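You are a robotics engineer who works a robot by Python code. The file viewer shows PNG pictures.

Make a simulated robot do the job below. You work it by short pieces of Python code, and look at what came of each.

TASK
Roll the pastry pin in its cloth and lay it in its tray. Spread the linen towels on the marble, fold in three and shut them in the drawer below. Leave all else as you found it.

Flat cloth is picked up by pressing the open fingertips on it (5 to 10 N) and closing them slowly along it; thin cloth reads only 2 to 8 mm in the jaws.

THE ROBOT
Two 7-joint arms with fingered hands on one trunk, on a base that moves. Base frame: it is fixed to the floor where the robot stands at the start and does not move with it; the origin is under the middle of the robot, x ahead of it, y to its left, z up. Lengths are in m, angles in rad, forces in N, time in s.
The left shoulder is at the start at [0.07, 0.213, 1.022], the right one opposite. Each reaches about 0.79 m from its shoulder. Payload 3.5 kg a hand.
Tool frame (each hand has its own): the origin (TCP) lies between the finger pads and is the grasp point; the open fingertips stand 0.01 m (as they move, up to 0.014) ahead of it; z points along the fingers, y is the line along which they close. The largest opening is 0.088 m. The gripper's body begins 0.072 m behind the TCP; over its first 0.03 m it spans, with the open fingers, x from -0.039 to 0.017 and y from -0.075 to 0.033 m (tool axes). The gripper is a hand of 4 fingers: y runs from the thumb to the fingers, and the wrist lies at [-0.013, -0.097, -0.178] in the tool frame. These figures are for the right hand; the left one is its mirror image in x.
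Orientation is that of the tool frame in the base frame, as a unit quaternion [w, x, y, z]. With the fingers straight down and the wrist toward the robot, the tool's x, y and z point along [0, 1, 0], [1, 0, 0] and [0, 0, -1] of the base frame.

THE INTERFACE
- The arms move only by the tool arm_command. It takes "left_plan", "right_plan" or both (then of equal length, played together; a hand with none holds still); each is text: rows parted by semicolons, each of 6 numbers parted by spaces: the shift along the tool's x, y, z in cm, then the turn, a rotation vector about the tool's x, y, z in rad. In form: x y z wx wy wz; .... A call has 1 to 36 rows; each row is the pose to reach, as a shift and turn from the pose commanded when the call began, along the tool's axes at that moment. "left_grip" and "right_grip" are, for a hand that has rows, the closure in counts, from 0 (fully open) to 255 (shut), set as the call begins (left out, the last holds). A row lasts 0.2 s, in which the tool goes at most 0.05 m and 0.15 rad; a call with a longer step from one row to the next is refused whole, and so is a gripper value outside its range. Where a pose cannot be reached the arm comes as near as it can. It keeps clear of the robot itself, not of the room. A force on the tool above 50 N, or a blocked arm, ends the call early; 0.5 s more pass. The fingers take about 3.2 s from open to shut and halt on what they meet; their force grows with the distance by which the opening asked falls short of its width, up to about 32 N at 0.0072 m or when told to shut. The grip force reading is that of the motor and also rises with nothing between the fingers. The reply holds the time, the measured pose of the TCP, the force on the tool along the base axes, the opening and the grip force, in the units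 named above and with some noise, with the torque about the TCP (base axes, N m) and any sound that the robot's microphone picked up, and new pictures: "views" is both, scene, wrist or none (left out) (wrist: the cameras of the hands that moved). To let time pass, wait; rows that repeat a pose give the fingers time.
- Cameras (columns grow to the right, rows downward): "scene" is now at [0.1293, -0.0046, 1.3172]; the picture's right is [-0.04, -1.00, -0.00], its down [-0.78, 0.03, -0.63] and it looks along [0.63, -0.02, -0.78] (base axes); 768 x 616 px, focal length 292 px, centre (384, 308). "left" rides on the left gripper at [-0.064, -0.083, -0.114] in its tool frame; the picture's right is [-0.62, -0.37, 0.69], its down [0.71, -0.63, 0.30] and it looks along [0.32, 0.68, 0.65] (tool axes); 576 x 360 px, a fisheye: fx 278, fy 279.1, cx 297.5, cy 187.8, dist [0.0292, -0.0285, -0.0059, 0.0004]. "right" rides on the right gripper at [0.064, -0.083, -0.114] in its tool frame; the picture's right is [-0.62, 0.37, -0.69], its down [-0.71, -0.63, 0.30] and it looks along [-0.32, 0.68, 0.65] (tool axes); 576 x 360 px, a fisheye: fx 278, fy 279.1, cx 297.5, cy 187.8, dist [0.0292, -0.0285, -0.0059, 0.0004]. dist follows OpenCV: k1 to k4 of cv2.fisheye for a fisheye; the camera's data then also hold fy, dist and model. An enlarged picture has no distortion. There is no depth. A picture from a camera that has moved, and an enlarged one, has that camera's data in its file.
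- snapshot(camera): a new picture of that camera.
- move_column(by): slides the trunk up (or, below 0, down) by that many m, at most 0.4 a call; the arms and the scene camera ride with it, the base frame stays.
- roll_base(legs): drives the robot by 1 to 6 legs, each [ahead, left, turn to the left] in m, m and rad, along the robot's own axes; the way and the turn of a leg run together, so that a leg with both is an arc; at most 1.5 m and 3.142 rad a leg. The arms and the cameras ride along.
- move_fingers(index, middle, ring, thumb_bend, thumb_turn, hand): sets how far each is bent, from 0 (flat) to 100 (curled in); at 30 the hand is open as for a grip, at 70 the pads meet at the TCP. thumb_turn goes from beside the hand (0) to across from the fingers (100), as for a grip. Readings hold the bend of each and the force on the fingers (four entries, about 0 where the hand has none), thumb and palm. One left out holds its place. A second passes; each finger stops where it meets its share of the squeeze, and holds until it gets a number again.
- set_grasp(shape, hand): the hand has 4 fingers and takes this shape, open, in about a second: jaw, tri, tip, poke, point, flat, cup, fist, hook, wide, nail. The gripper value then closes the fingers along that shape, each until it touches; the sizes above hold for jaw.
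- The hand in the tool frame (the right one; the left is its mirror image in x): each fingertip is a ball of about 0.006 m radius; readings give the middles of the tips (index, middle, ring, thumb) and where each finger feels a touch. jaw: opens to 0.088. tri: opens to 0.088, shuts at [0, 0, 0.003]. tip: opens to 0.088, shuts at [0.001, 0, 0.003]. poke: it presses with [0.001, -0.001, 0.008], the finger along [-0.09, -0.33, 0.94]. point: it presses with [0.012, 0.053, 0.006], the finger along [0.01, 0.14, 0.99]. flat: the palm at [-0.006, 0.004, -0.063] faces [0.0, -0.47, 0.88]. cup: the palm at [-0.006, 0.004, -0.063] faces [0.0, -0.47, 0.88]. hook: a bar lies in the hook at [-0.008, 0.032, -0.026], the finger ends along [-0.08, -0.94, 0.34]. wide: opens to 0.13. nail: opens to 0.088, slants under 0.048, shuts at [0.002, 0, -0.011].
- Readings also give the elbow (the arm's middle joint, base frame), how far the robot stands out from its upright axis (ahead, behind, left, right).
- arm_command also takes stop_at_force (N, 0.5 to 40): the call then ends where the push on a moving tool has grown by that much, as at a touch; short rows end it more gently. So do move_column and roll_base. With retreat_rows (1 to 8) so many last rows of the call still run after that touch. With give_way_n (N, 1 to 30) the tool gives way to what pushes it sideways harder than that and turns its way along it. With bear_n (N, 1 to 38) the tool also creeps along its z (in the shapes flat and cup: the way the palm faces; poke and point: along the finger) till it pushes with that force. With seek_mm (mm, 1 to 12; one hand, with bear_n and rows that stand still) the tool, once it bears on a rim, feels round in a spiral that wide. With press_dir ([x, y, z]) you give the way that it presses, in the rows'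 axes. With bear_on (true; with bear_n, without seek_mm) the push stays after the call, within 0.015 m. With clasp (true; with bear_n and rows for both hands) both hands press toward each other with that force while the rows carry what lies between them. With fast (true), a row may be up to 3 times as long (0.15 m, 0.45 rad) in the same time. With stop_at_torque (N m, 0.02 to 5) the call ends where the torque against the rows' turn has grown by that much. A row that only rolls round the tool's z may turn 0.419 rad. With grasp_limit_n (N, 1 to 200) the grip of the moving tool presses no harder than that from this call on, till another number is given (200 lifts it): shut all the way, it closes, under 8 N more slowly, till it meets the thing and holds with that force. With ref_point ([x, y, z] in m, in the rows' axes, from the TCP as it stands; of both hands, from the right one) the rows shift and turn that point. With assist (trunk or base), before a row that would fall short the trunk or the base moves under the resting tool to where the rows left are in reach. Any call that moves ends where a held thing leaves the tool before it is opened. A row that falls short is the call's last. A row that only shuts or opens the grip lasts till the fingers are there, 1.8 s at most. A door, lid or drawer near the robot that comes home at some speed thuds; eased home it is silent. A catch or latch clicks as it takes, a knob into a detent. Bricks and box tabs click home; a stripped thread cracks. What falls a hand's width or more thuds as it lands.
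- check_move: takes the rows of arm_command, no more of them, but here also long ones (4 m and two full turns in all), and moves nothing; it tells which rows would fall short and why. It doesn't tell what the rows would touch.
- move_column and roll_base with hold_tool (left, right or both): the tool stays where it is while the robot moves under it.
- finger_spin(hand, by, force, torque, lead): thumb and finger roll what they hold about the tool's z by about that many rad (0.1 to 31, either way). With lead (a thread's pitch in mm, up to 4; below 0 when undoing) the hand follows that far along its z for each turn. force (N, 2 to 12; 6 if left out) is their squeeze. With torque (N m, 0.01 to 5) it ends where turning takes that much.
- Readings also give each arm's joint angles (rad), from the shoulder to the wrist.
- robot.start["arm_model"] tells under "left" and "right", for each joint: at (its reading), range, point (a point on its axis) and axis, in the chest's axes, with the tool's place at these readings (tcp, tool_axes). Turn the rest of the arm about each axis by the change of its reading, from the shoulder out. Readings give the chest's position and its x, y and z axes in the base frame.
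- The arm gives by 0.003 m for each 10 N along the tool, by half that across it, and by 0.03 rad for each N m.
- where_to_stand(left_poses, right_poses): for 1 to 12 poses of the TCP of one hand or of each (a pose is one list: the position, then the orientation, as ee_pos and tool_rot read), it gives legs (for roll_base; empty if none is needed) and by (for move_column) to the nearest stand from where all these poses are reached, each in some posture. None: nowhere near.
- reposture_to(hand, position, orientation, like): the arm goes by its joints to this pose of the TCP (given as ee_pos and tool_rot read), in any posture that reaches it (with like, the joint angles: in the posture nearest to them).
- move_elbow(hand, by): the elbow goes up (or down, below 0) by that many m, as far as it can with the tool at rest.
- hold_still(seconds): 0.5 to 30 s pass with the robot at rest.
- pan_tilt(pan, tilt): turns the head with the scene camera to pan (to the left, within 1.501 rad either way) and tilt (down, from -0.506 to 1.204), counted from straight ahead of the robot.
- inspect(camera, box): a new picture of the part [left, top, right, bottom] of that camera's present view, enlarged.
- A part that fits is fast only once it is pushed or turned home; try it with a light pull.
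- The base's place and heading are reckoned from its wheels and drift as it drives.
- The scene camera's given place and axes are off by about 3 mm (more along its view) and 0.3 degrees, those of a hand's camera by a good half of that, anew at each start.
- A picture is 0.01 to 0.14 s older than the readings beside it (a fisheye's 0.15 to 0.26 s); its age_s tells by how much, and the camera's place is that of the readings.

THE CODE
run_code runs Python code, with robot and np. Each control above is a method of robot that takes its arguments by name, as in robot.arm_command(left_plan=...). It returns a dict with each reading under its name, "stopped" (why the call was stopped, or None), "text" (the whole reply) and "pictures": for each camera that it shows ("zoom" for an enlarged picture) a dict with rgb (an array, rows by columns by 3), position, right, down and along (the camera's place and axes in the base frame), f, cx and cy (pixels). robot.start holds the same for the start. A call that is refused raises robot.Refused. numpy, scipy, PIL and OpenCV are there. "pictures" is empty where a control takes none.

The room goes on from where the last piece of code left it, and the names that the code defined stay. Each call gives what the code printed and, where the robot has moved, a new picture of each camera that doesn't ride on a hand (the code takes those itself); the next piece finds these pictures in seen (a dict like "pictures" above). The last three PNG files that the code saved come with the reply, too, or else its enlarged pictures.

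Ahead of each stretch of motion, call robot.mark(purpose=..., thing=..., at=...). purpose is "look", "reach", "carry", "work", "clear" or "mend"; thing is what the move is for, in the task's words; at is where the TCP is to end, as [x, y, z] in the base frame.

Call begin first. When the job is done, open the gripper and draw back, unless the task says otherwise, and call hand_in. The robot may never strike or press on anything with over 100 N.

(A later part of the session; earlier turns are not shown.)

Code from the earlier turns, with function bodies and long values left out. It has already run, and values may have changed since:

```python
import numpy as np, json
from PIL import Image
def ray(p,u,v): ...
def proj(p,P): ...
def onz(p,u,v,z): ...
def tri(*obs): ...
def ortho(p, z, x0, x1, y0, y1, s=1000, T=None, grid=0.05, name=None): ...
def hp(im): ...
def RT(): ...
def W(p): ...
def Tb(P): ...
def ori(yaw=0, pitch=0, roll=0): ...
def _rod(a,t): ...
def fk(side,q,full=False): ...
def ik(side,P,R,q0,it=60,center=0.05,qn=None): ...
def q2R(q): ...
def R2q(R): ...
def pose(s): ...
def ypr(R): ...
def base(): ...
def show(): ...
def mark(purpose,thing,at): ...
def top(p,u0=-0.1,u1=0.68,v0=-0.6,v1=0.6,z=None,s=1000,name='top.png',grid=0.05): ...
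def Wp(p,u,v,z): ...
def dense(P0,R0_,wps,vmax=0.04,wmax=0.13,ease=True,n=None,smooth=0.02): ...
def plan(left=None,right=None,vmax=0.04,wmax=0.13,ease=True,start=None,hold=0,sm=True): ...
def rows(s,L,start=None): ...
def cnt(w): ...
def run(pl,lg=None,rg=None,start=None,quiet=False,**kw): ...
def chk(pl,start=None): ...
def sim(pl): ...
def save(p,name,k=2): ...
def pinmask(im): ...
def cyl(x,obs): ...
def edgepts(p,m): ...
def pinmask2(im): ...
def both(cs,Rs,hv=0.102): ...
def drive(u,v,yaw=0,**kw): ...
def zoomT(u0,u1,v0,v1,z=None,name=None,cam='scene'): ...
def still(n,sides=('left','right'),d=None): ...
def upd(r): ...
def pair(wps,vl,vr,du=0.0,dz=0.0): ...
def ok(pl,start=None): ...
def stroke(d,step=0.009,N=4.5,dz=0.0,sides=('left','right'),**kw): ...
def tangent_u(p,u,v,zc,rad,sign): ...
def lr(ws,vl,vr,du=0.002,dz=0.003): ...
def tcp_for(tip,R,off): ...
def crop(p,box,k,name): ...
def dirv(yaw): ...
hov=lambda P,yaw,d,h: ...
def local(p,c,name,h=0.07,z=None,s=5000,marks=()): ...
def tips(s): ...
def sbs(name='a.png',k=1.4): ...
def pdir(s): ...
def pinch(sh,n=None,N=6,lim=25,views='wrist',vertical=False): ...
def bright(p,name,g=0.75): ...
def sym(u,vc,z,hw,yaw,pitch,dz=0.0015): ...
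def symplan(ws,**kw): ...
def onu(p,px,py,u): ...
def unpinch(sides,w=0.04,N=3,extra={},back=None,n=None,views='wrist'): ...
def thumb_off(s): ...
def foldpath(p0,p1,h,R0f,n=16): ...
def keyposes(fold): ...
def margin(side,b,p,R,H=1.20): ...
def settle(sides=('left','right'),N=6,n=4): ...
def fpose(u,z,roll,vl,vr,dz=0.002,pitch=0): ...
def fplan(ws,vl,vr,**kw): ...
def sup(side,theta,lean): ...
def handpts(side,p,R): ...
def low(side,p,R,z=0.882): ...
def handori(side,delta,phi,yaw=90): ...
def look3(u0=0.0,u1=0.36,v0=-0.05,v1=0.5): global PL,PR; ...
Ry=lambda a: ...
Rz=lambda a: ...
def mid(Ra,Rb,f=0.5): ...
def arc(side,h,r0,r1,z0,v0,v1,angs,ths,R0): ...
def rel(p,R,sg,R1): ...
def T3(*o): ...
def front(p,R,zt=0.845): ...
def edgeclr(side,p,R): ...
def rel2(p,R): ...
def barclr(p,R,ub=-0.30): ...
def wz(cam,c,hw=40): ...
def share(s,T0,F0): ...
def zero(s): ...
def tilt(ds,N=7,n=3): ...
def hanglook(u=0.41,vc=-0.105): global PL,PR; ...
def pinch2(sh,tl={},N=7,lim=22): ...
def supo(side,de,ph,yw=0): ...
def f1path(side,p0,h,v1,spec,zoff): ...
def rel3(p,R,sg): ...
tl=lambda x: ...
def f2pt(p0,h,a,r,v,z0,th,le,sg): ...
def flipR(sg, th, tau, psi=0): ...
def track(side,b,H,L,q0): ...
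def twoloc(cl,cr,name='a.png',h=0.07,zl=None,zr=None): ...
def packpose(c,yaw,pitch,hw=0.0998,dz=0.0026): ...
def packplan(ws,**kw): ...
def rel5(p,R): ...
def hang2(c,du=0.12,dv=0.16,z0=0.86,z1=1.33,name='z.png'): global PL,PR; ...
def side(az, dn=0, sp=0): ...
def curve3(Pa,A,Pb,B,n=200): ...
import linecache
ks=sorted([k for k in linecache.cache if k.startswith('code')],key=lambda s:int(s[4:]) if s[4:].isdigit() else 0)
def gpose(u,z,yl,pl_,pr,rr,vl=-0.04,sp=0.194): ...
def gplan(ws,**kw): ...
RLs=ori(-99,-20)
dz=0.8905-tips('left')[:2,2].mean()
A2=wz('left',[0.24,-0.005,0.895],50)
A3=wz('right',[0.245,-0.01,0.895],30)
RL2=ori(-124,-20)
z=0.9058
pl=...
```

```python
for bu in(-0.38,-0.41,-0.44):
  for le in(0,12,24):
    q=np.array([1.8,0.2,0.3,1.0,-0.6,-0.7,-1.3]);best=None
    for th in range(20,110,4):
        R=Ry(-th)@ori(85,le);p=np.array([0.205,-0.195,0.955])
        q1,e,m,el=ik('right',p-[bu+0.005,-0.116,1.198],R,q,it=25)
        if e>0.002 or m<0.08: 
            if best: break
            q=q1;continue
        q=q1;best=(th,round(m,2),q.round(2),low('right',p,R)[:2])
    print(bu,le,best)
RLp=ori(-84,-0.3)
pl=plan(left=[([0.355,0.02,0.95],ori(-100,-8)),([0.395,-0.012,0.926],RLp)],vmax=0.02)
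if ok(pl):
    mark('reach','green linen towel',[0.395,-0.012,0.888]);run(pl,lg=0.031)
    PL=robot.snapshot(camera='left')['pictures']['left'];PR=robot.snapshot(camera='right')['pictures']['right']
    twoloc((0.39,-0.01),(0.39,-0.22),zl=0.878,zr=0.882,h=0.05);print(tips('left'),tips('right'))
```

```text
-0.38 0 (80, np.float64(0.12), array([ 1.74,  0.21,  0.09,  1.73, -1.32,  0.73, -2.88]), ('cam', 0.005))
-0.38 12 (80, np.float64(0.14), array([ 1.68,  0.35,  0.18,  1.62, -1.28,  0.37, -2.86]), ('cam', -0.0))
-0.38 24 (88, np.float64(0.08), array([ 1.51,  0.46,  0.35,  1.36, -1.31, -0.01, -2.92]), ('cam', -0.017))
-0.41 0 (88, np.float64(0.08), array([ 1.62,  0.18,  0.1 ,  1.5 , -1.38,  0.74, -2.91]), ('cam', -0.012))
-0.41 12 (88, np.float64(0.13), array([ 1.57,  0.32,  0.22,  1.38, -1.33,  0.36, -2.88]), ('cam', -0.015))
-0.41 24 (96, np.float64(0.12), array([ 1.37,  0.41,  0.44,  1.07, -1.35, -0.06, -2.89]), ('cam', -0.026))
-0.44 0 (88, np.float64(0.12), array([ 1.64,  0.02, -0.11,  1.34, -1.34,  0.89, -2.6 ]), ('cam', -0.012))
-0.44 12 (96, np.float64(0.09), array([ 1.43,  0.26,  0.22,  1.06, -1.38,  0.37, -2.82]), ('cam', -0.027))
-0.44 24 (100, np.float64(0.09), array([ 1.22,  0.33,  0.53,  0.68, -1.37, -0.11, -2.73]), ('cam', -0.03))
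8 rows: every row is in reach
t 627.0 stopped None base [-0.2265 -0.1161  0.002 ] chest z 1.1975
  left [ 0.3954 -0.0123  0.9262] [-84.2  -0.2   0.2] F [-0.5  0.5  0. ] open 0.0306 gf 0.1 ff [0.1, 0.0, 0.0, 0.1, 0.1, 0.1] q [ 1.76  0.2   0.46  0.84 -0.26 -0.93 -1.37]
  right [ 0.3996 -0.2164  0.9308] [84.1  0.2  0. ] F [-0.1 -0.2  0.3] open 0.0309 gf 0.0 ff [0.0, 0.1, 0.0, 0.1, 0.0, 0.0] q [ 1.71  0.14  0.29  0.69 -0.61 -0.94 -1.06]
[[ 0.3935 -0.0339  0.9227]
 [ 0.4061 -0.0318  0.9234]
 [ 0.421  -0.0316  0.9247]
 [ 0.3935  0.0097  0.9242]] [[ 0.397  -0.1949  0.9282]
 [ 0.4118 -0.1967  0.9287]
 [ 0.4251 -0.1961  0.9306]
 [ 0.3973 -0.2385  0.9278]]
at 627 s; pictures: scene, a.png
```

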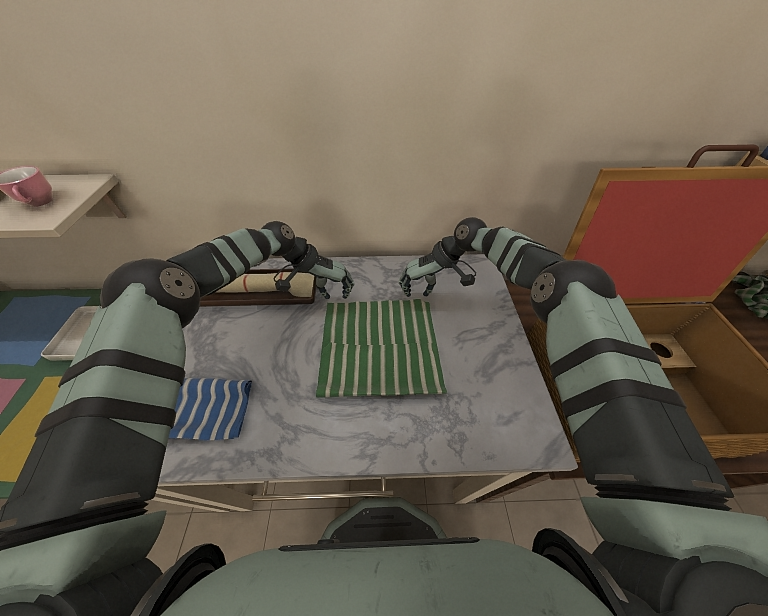

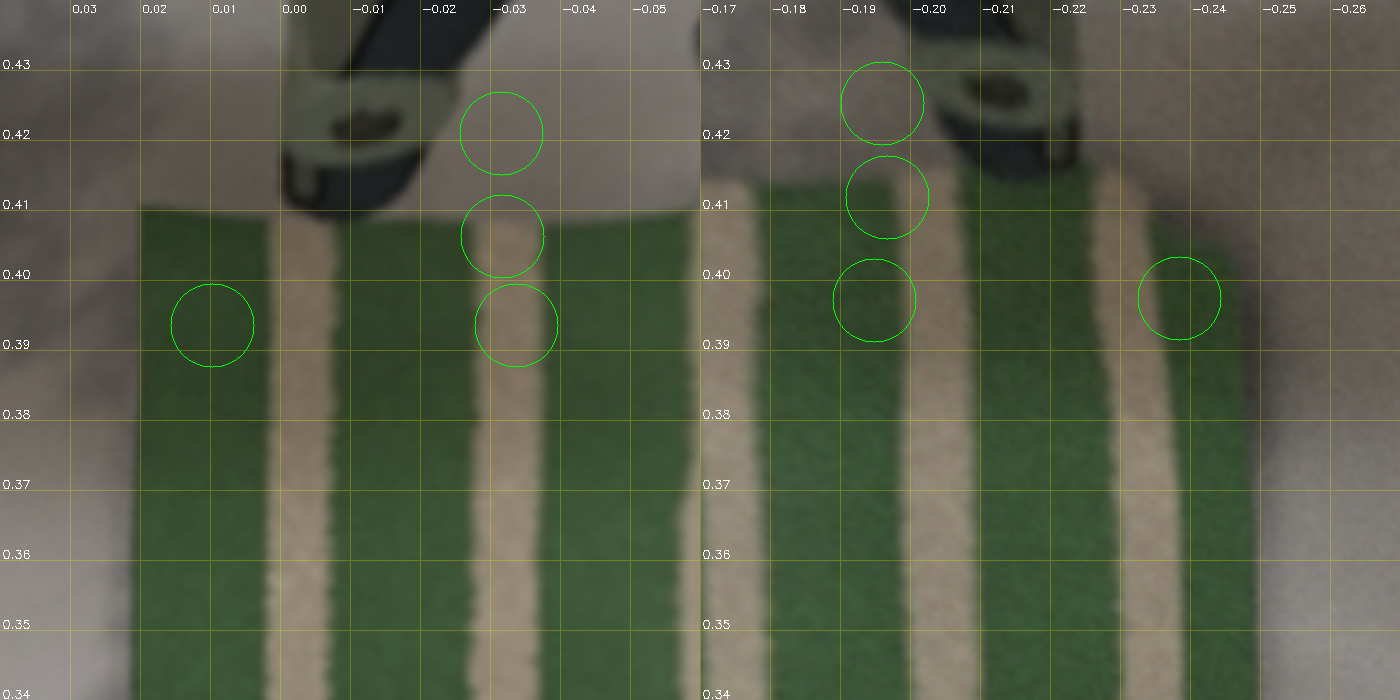

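```python
ZL,ZR=zero('left'),zero('right')
RLp=ori(-84,-0.3);RRp=ori(84,-0.2)
pl=plan(left=[([0.395,-0.0125,0.905],RLp),([0.395,-0.0125,0.891],RLp)],right=[([0.3965,-0.2135,0.911],RRp),([0.3965,-0.2135,0.897],RRp)],vmax=0.012)
run(pl,quiet=True);settle(N=7,n=4);a,b=share('left',*ZL),share('right',*ZR);print(a,b,tl(a),tl(b))
pinch2({'left':0.0155,'right':0.0155},{'left':tl(a),'right':tl(b)})
pL,RL=pose('left');pR,RR=pose('right')
hL,hR=0.291,0.294
mark('work','green linen towel',[0.205,pR[1],0.93])
r=run(plan(left=[f2pt(pL,hL,14,pL[0]-hL,pL[1]-0.001,0.886,4,0,1)],right=[f2pt(pR,hR,14,pR[0]-hR,pR[1]+0.001,0.891,4,0,-1)],vmax=0.01))
look3(0.1,0.46,-0.3,0.1)
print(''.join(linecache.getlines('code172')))
```

```text
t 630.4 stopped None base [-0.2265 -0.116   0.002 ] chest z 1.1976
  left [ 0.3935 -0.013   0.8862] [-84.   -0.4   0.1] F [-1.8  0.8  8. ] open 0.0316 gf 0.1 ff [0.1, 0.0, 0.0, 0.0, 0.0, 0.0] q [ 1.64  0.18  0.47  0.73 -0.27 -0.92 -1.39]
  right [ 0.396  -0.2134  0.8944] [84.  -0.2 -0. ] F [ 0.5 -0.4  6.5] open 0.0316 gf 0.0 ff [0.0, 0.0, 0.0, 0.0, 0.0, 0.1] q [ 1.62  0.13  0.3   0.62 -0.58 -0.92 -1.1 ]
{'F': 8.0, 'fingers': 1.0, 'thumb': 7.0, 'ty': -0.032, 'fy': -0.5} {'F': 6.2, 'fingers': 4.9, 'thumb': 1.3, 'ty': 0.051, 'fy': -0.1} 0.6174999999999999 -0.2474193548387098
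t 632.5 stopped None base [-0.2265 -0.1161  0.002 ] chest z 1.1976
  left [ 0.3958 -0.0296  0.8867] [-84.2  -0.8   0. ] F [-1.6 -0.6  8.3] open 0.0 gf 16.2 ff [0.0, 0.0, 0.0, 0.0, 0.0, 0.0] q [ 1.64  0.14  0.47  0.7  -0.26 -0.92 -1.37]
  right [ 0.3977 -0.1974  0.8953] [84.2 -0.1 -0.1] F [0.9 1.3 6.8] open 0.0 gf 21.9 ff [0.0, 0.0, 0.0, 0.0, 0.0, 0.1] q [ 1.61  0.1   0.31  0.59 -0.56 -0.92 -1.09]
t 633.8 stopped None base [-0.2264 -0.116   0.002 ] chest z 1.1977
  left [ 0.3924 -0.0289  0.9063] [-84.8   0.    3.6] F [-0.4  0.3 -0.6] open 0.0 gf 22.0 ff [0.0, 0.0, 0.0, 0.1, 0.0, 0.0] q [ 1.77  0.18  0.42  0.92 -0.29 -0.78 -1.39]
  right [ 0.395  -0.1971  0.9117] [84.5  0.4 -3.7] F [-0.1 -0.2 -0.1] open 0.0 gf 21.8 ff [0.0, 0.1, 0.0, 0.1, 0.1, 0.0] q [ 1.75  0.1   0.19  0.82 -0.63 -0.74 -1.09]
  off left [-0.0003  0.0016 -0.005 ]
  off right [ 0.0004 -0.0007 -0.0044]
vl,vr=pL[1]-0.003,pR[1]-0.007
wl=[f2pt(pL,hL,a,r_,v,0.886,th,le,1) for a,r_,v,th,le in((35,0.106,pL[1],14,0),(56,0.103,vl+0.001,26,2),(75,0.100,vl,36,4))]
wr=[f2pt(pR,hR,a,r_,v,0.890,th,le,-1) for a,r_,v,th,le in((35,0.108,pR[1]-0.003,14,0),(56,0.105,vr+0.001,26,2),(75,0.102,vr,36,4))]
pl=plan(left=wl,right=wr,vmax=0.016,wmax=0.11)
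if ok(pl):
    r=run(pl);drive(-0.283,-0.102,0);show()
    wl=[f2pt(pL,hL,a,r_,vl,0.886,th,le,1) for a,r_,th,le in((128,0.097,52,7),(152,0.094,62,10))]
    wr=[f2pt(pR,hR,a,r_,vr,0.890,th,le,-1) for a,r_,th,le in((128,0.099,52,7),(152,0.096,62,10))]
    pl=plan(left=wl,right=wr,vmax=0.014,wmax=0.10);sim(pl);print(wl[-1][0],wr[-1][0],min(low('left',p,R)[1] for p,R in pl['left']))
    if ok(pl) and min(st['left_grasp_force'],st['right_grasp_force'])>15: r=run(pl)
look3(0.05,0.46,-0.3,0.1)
at 634 s; pictures: scene, z.png, w.png
```

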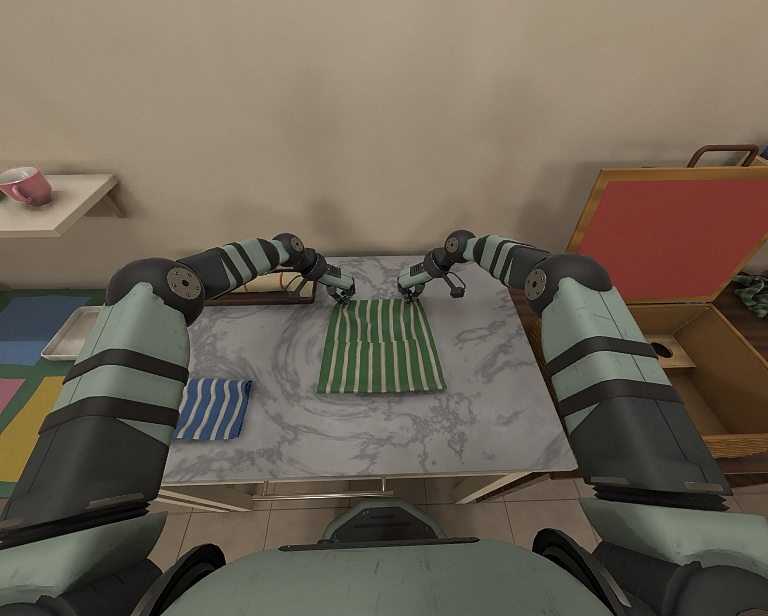

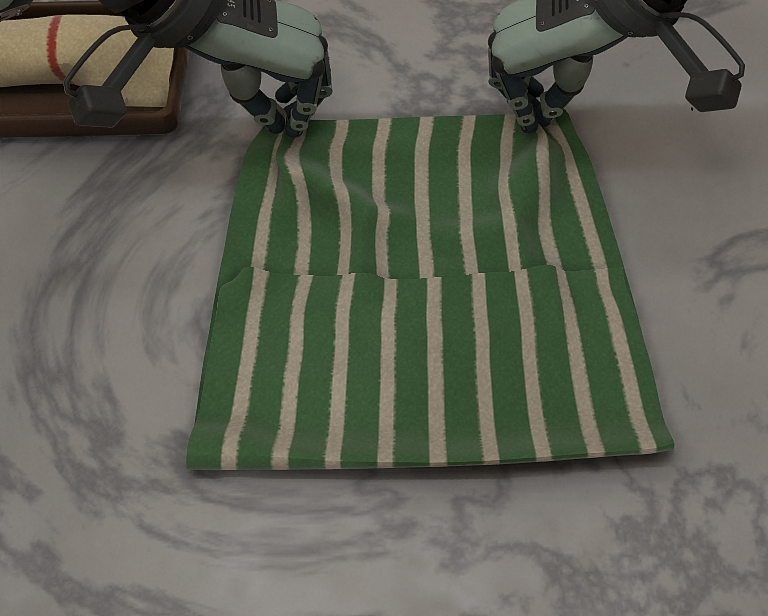

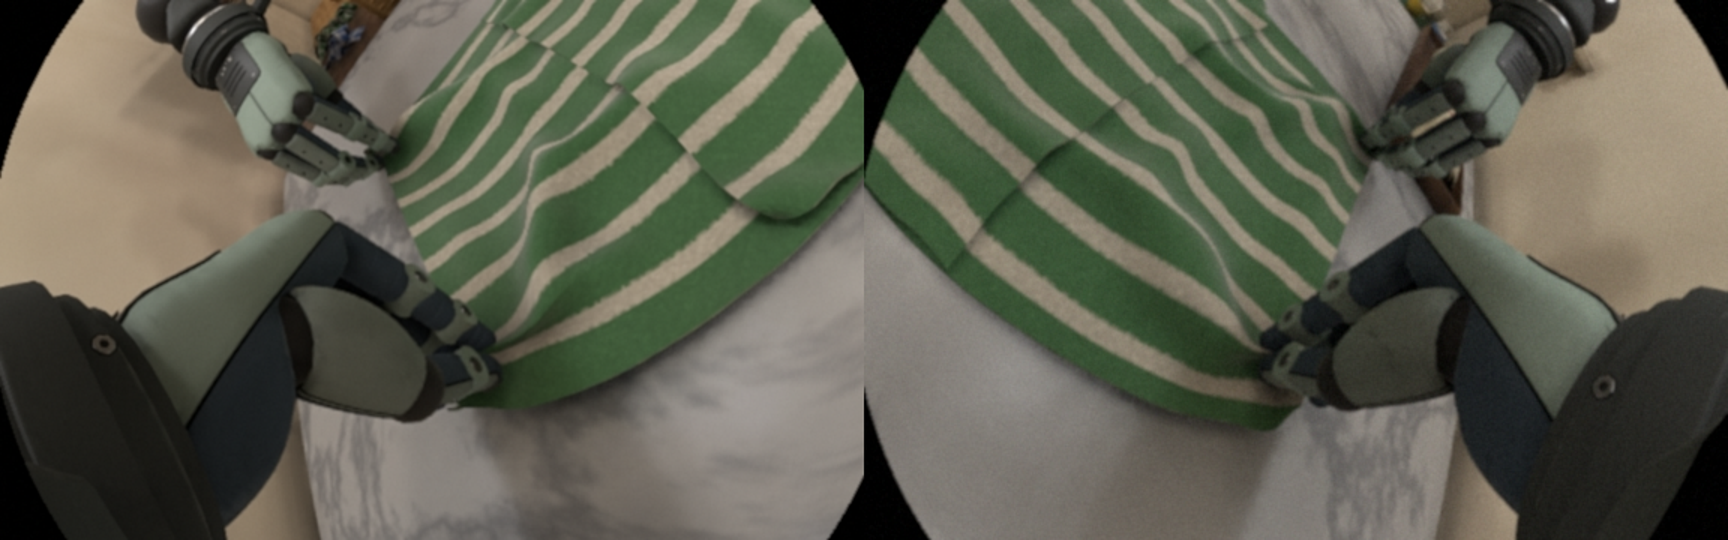

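```python
Z=zoomT(0.1,0.46,-0.3,0.1)
for px in [(252,268),(430,277),(610,268),(187,468),(675,447)]: print(Wp(Z,*px,0.883).round(3))
hL,hR=0.297,0.299
vl,vr=pL[1],pR[1]-0.001
wl=[f2pt(pL,hL,a,r_,vl,0.886,th,le,1) for a,r_,th,le in((35,0.097,14,0),(58,0.095,27,1),(82,0.094,38,2))]
wr=[f2pt(pR,hR,a,r_,vr,0.890,th,le,-1) for a,r_,th,le in((35,0.097,14,0),(58,0.095,27,1),(82,0.094,38,2))]
pl=plan(left=wl,right=wr,vmax=0.016,wmax=0.11)
if ok(pl):
    r=run(pl);drive(-0.365,-0.116,0,hold_tool='both');show()
    look3(0.1,0.46,-0.3,0.1)
```

```text
[ 0.296 -0.01   0.883]
[ 0.285 -0.127  0.883]
[ 0.288 -0.246  0.883]
[0.161 0.018 0.883]
[ 0.163 -0.267  0.883]
9 rows: every row is in reach
t 636.5 stopped None base [-0.2265 -0.1161  0.002 ] chest z 1.1975
  left [ 0.3088 -0.0303  0.9781] [-83.4   6.4  38. ] F [-0.3  0.4 -0.7] open 0.0 gf 21.8 ff [0.1, 0.0, 0.0, 0.0, 0.1, 0.0] q [ 2.26  0.33  0.21  1.98 -0.46  0.2  -1.92]
  right [ 0.3116 -0.1983  0.9826] [ 84.1   6.1 -37.9] F [ 0.1 -0.1 -0.6] open 0.0 gf 22.2 ff [0.0, 0.1, 0.0, 0.1, 0.1, 0.1] q [ 2.3   0.03 -0.06  1.94 -0.78  0.26 -1.75]
t 640.0 stopped None base [-0.3638 -0.1146  0.002 ] chest z 1.1973
  left [ 0.3117 -0.029   0.978 ] [-83.6   6.2  38. ] F [-0.5  0.4 -0.7] open 0.0 gf 22.6 ff [0.0, 0.1, 0.0, 0.1, 0.1, 0.0] q [ 1.98  0.24  0.31  1.26 -0.43 -0.18 -1.72]
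  right [ 0.3139 -0.1986  0.9819] [ 84.    6.2 -37.9] F [ 0.  -0.1 -0.1] open 0.0 gf 22.1 ff [0.0, 0.0, 0.0, 0.0, 0.1, 0.0] q [ 2.    0.05  0.    1.2  -0.7  -0.08 -1.46]
at 641 s; pictures: scene, z.png, w.png
```

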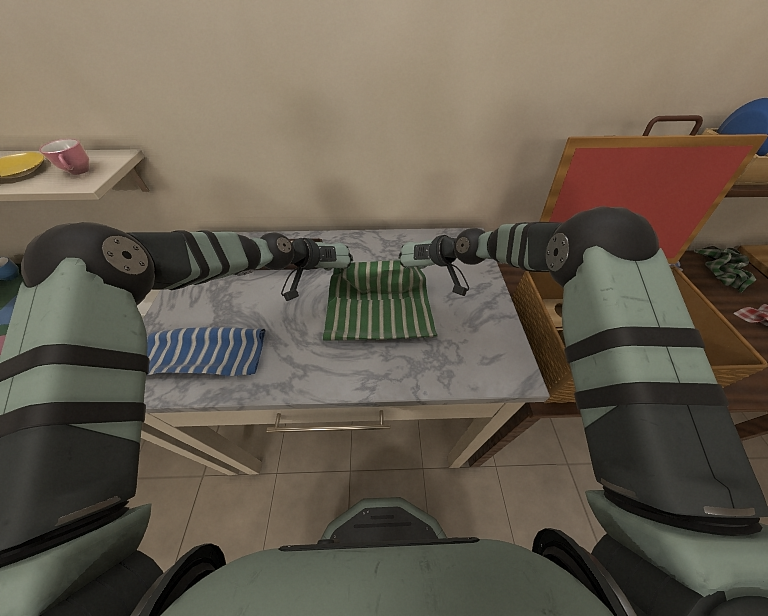

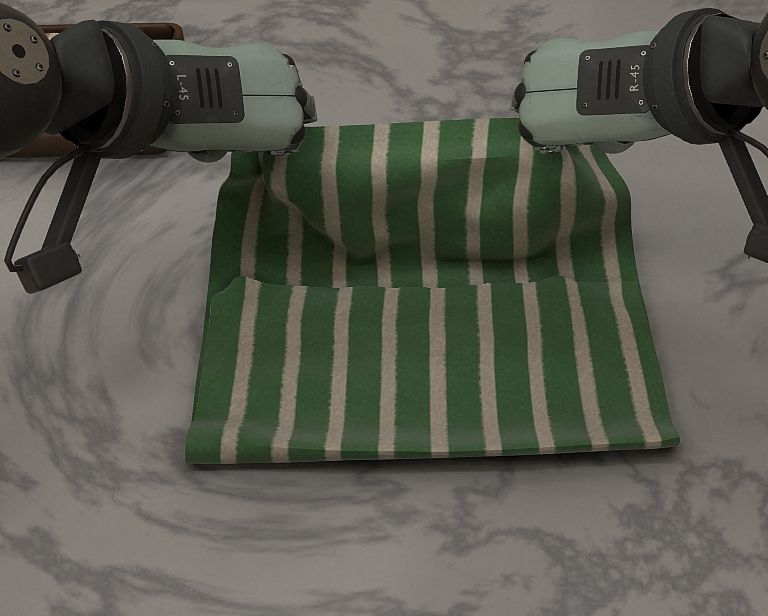

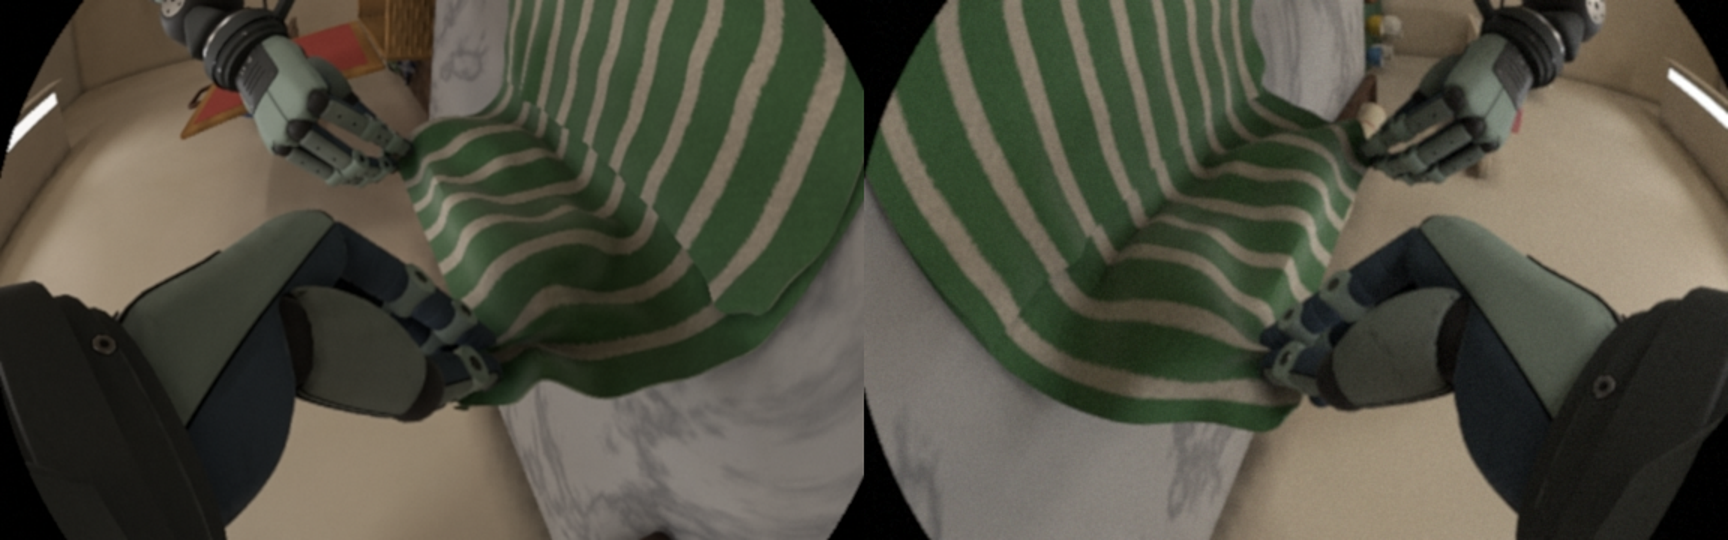

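```python
hL,hR=0.306,0.305
wl=[f2pt(pL,hL,a,r_,vl,0.886,th,le,1) for a,r_,th,le in((108,0.091,52,1),(130,0.089,64,0),(147,0.088,71,-2))]
wr=[f2pt(pR,hR,a,r_,vr,0.891,th,le,-1) for a,r_,th,le in((108,0.091,52,1),(130,0.089,64,0),(147,0.089,71,-2))]
pl=plan(left=wl,right=wr,vmax=0.014,wmax=0.09);sim(pl);print(wl[-1][0],wr[-1][0],[low('left',p,R)[:2] for p,R in pl['left'][-2:]])
if ok(pl): r=run(pl,stop_at_force=6)
look3(0.1,0.40,-0.3,0.1)
```

```text
left maxerr 0.0 minmargin 0.34 q end [ 1.84  0.06 -0.04  1.71 -1.13  0.8  -2.45] elbow [-0.0018  0.1182  1.2455]
right maxerr 0.0 minmargin 0.33 q end [ 1.85  0.06 -0.04  1.73 -1.13  0.81 -2.45] elbow [-0.0022 -0.3458  1.2513]
[np.float64(0.23219699002080268), np.float64(-0.02957878047495987), np.float64(0.9339282350813224)] [np.float64(0.23035831945285729), np.float64(-0.19843269205727096), np.float64(0.9394728741163374)] [('cam', 0.01), ('cam', 0.005)]
9 rows: every row is in reach
t 645.6 stopped None base [-0.3637 -0.1146  0.002 ] chest z 1.1973
  left [ 0.232  -0.0298  0.9339] [-74.1  13.1  70.4] F [-0.5  0.4 -0.9] open 0.0 gf 22.3 ff [0.0, 0.0, 0.0, 0.1, 0.0, 0.1] q [ 1.8   0.28  0.19  1.74 -1.    0.67 -2.63]
  right [ 0.2299 -0.1986  0.9395] [ 74.6  12.4 -70.2] F [ 0.2 -0.3 -0.1] open 0.0 gf 21.8 ff [0.0, 0.1, 0.0, 0.0, 0.0, 0.1] q [ 1.86  0.02 -0.07  1.74 -1.16  0.84 -2.43]
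at 646 s; pictures: scene, z.png, w.png
```

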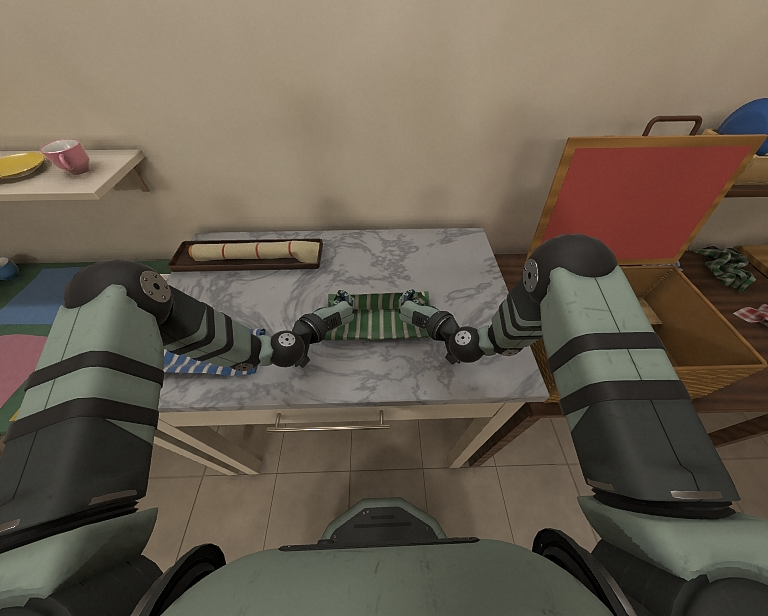

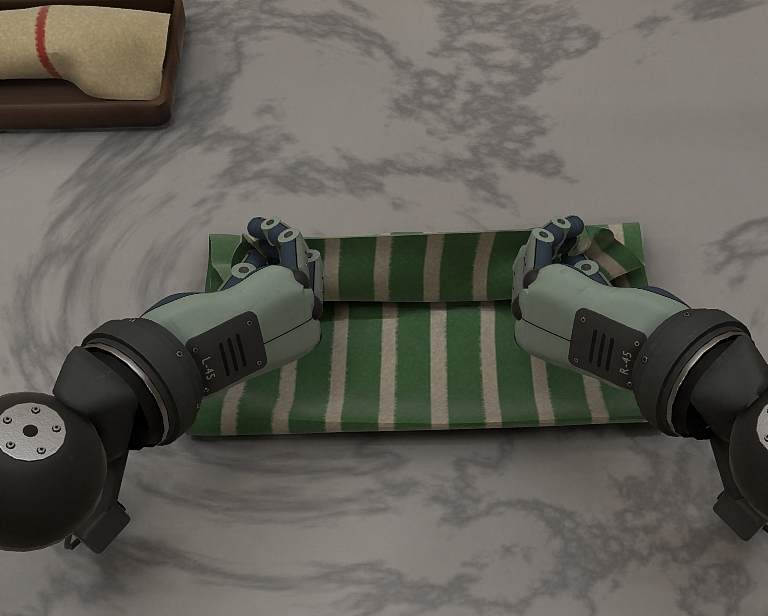

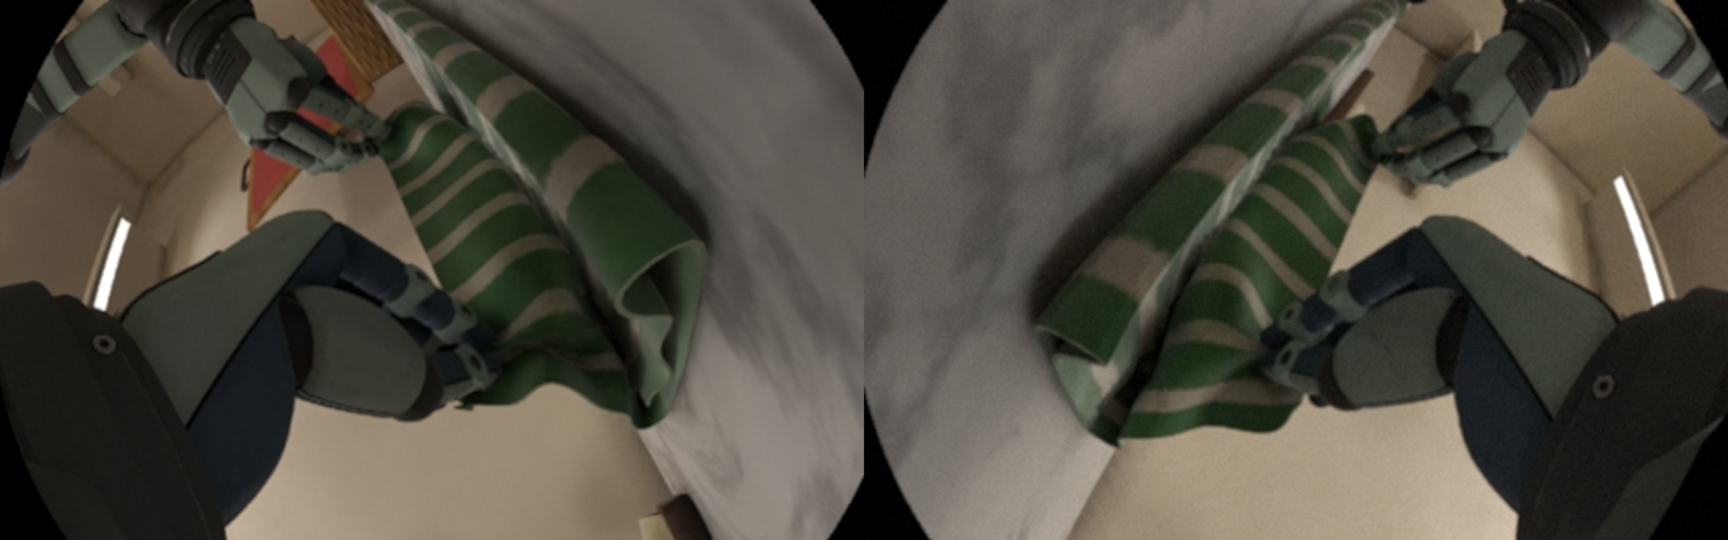

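```python
Z=zoomT(0.1,0.40,-0.3,0.1)
for px in [(210,235),(640,222),(430,303)]: print(Wp(Z,*px,0.892).round(3))
pL,RL=pose('left');pR,RR=pose('right')
def rel6(p,sg):
    return [(p+np.array([du,sg*dv,dz]),Ry(-th)@ori(-sg*85,-2)) for du,dv,dz,th in((-0.012,0,0.001,71.5),(-0.036,0.001,0.002,71),(-0.062,0.004,0.005,68),(-0.08,0.008,0.012,62),(-0.088,0.012,0.022,55),(-0.09,0.014,0.03,48))]
pl={'left':rel6(pL,1),'right':rel6(pR,-1)};sim(pl);print([low('left',p,R)[:2] for p,R in pl['left']])
if ok(pl):
    mark('clear','green linen towel',pl['right'][-1][0]);run(pl,lg=0.03,rg=0.03)
    look3(0.1,0.40,-0.3,0.1)
```

```text
[0.303 0.014 0.892]
[ 0.304 -0.261  0.892]
[ 0.242 -0.125  0.892]
left maxerr 0.0 minmargin 0.22 q end [ 2.23  0.14 -0.02  2.15 -0.8   0.56 -2.12] elbow [-0.0458  0.1392  1.3537]
right maxerr 0.0 minmargin 0.21 q end [ 2.25  0.14 -0.02  2.17 -0.79  0.56 -2.12] elbow [-0.0486 -0.3681  1.3594]
[('cam', 0.005), ('cam', 0.007), ('cam', 0.017), ('cam', 0.038), ('cam', 0.065), ('cam', 0.09)]
6 rows: every row is in reach
t 649.0 stopped None base [-0.3637 -0.1146  0.002 ] chest z 1.1962
  left [ 0.1413 -0.0158  0.9646] [-82.9   3.1  47.8] F [-0.4  0.5 -0.9] open 0.0321 gf 0.2 ff [0.1, 0.0, 0.0, 0.0, 0.0, 0.1] q [ 2.24  0.26  0.08  2.17 -0.67  0.53 -2.18]
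  right [ 0.1395 -0.2132  0.9697] [ 83.    3.2 -47.9] F [ 0.2 -0.4 -0.2] open 0.0309 gf 0.0 ff [0.0, 0.0, 0.0, 0.1, 0.0, 0.0] q [ 2.26  0.04 -0.09  2.17 -0.88  0.57 -2.09]
at 649 s; pictures: scene, z.png, w.png
```

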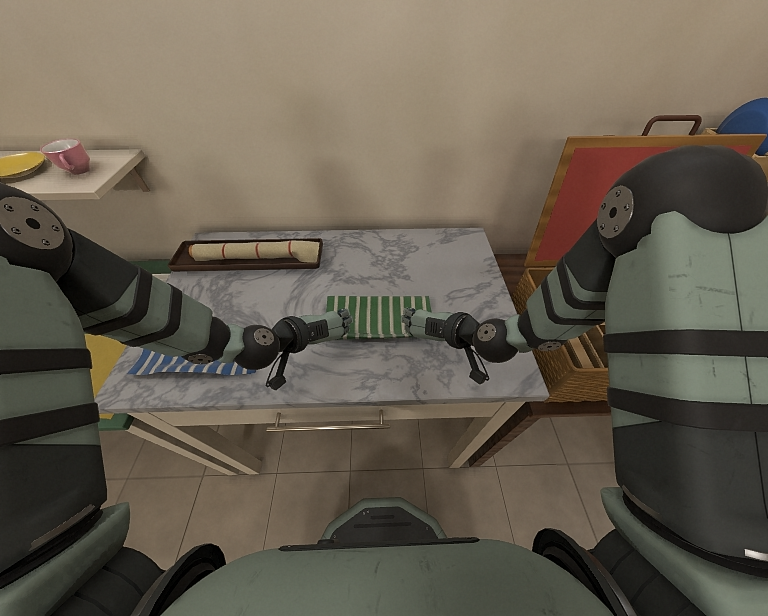

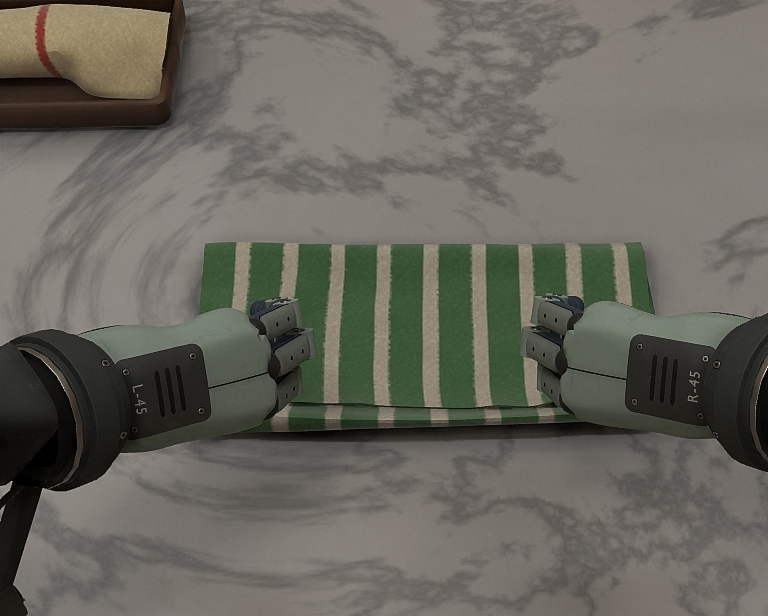

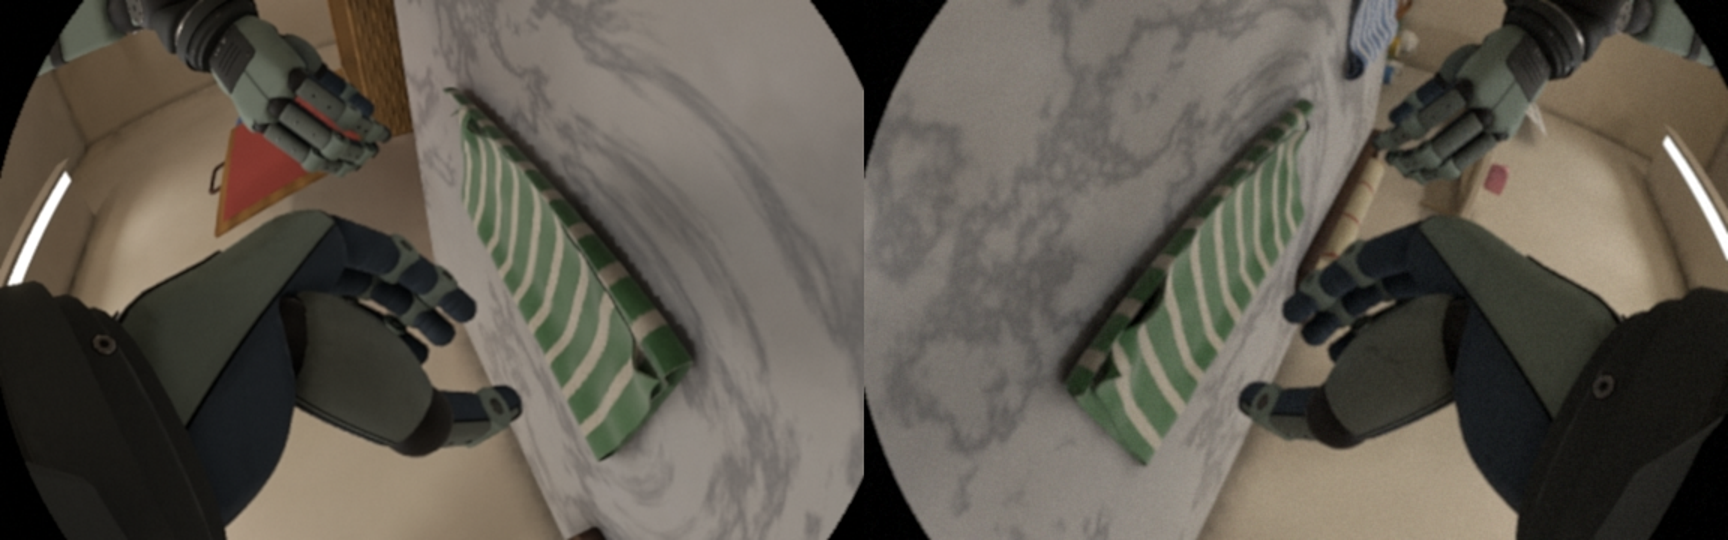

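```python
x=wz('left',[0.19,0.0,0.89],55);y=wz('right',[0.19,-0.24,0.89],55);Image.fromarray(np.hstack([x['rgb'],y['rgb']])).save('b.png')
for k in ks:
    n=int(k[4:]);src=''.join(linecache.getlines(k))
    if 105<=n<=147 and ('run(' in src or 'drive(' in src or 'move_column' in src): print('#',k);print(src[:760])
```

```text
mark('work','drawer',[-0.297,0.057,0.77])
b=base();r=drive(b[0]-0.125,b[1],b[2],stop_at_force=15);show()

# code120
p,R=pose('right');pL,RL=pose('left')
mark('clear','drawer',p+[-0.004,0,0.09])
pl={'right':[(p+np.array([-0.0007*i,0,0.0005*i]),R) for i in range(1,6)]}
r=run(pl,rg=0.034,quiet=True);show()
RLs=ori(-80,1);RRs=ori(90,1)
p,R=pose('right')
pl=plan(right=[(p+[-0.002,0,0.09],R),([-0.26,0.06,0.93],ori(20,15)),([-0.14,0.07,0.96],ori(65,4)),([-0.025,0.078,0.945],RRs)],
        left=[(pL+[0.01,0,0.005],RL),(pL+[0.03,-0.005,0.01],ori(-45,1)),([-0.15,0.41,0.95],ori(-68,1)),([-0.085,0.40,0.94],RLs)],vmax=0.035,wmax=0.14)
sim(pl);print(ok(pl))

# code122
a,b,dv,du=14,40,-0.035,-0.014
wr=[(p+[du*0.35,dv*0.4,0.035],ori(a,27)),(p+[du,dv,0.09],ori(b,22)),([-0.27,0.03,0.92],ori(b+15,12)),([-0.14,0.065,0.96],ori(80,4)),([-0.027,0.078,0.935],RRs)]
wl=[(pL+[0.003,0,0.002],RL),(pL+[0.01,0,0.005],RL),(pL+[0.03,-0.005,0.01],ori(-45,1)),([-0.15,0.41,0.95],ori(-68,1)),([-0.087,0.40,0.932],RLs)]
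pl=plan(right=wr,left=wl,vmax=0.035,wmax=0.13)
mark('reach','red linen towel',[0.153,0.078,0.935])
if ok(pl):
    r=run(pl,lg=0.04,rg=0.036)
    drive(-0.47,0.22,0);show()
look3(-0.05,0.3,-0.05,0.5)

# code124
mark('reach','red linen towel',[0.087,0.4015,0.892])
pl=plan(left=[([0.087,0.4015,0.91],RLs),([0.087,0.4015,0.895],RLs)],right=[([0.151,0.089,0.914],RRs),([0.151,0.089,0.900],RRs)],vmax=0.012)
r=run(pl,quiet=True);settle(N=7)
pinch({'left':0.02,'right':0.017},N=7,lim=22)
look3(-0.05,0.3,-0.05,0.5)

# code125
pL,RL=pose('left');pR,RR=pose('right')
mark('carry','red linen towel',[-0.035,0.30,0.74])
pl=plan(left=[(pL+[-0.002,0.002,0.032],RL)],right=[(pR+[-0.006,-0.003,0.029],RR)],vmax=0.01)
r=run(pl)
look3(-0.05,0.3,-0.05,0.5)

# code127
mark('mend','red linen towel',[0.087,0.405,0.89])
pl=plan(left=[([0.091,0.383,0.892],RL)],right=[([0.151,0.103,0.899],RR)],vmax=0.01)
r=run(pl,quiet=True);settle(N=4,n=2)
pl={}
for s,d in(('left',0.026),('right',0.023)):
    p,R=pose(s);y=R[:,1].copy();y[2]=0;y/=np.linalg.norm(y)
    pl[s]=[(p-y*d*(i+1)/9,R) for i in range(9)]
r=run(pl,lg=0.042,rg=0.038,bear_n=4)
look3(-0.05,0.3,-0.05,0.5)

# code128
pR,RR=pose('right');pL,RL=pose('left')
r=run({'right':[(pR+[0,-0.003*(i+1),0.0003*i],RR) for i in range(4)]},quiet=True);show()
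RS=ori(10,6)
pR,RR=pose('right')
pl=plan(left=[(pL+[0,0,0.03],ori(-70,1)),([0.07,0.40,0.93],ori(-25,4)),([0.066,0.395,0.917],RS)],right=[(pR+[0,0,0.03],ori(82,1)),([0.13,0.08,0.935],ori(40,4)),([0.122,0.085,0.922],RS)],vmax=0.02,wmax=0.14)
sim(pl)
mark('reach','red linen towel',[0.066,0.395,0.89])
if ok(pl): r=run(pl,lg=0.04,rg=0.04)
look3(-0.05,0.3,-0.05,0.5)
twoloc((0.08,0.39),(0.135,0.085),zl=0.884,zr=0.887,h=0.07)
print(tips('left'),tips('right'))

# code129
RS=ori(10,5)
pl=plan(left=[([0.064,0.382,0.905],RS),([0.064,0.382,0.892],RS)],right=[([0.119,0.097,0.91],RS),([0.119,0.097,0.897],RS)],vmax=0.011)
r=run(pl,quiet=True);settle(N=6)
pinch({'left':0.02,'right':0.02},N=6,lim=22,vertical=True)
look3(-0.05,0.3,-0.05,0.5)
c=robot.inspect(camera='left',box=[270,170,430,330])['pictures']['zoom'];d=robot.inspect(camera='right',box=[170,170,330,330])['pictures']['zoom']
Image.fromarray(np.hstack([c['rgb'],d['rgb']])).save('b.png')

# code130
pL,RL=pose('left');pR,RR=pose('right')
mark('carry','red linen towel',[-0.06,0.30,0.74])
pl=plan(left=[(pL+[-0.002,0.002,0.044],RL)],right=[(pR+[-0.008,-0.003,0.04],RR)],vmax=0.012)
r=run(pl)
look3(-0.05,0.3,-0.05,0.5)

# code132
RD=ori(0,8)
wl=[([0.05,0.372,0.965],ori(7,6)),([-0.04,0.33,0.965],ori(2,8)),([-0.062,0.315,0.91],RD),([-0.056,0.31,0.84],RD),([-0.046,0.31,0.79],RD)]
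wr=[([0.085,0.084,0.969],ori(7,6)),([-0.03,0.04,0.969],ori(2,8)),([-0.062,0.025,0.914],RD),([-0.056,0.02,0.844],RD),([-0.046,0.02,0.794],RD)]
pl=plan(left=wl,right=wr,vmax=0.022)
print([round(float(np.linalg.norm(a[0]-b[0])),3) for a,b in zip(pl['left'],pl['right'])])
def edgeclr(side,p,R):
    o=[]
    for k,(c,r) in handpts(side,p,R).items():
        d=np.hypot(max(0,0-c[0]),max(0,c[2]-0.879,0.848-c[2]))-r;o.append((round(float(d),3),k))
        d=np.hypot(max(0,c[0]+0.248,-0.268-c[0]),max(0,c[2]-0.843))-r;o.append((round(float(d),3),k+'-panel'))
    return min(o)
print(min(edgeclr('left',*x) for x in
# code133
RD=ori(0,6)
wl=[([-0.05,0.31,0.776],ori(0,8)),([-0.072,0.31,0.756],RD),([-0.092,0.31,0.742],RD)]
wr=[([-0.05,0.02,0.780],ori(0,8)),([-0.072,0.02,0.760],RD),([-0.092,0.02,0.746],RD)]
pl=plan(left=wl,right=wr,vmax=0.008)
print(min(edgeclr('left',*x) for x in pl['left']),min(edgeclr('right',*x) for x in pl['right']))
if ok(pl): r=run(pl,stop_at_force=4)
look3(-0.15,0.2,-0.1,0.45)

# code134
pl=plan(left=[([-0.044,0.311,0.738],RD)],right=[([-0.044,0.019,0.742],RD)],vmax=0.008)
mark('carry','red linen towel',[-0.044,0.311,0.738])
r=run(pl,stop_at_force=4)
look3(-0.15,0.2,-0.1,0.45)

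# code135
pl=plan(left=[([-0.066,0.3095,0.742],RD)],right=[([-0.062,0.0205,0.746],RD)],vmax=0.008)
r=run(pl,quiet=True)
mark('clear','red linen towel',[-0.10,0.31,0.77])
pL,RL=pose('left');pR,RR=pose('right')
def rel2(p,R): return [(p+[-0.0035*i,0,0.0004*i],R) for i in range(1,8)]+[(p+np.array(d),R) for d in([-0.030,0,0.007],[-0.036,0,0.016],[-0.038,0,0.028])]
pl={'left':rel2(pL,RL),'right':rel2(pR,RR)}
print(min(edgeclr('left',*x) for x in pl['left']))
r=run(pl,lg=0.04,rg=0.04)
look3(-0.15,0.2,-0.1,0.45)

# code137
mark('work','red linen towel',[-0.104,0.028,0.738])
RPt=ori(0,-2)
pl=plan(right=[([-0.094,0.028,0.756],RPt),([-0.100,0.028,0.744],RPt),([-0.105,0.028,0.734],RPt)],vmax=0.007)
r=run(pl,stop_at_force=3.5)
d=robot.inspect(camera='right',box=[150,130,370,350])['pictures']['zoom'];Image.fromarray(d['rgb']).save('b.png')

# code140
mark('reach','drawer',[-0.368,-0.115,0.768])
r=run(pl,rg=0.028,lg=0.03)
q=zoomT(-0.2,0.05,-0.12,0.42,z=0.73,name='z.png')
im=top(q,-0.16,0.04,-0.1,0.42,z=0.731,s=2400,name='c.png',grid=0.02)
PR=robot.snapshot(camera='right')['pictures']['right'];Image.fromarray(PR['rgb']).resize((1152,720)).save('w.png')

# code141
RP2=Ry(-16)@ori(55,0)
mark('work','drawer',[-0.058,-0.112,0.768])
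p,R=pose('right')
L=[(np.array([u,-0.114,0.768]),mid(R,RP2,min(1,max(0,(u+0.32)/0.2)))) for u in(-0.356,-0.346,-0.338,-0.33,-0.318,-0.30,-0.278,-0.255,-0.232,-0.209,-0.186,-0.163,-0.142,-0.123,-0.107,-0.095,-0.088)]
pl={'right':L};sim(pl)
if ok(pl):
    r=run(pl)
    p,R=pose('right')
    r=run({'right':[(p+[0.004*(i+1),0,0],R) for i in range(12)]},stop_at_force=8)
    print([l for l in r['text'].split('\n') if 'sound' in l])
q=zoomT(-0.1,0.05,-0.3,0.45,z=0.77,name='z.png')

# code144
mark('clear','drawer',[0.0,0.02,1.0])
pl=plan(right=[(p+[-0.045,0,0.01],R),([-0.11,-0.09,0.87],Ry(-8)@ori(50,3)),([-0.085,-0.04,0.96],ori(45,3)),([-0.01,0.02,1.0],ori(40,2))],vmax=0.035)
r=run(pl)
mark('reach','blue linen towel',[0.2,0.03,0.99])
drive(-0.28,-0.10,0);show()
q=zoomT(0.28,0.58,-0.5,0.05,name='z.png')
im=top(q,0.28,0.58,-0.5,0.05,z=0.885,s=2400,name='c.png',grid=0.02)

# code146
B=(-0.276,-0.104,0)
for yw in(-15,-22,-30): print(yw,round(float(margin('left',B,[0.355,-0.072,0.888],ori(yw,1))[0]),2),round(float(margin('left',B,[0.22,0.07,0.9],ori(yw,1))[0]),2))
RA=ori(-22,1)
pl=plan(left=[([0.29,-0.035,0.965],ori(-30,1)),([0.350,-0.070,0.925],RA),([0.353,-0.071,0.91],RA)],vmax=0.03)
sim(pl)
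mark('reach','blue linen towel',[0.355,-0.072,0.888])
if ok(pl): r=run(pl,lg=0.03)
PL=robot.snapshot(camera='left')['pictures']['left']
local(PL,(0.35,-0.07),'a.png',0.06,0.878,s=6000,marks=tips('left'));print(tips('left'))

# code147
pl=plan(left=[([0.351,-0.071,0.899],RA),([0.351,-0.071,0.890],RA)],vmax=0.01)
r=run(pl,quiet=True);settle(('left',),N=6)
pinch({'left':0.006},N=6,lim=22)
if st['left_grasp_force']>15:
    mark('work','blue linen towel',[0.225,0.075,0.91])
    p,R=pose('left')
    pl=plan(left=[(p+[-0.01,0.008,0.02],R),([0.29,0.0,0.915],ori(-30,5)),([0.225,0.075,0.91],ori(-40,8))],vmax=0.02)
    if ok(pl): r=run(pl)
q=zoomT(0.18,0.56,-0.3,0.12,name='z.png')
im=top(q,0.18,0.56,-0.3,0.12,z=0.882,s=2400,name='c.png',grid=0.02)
at 649 s; pictures: b.png
```

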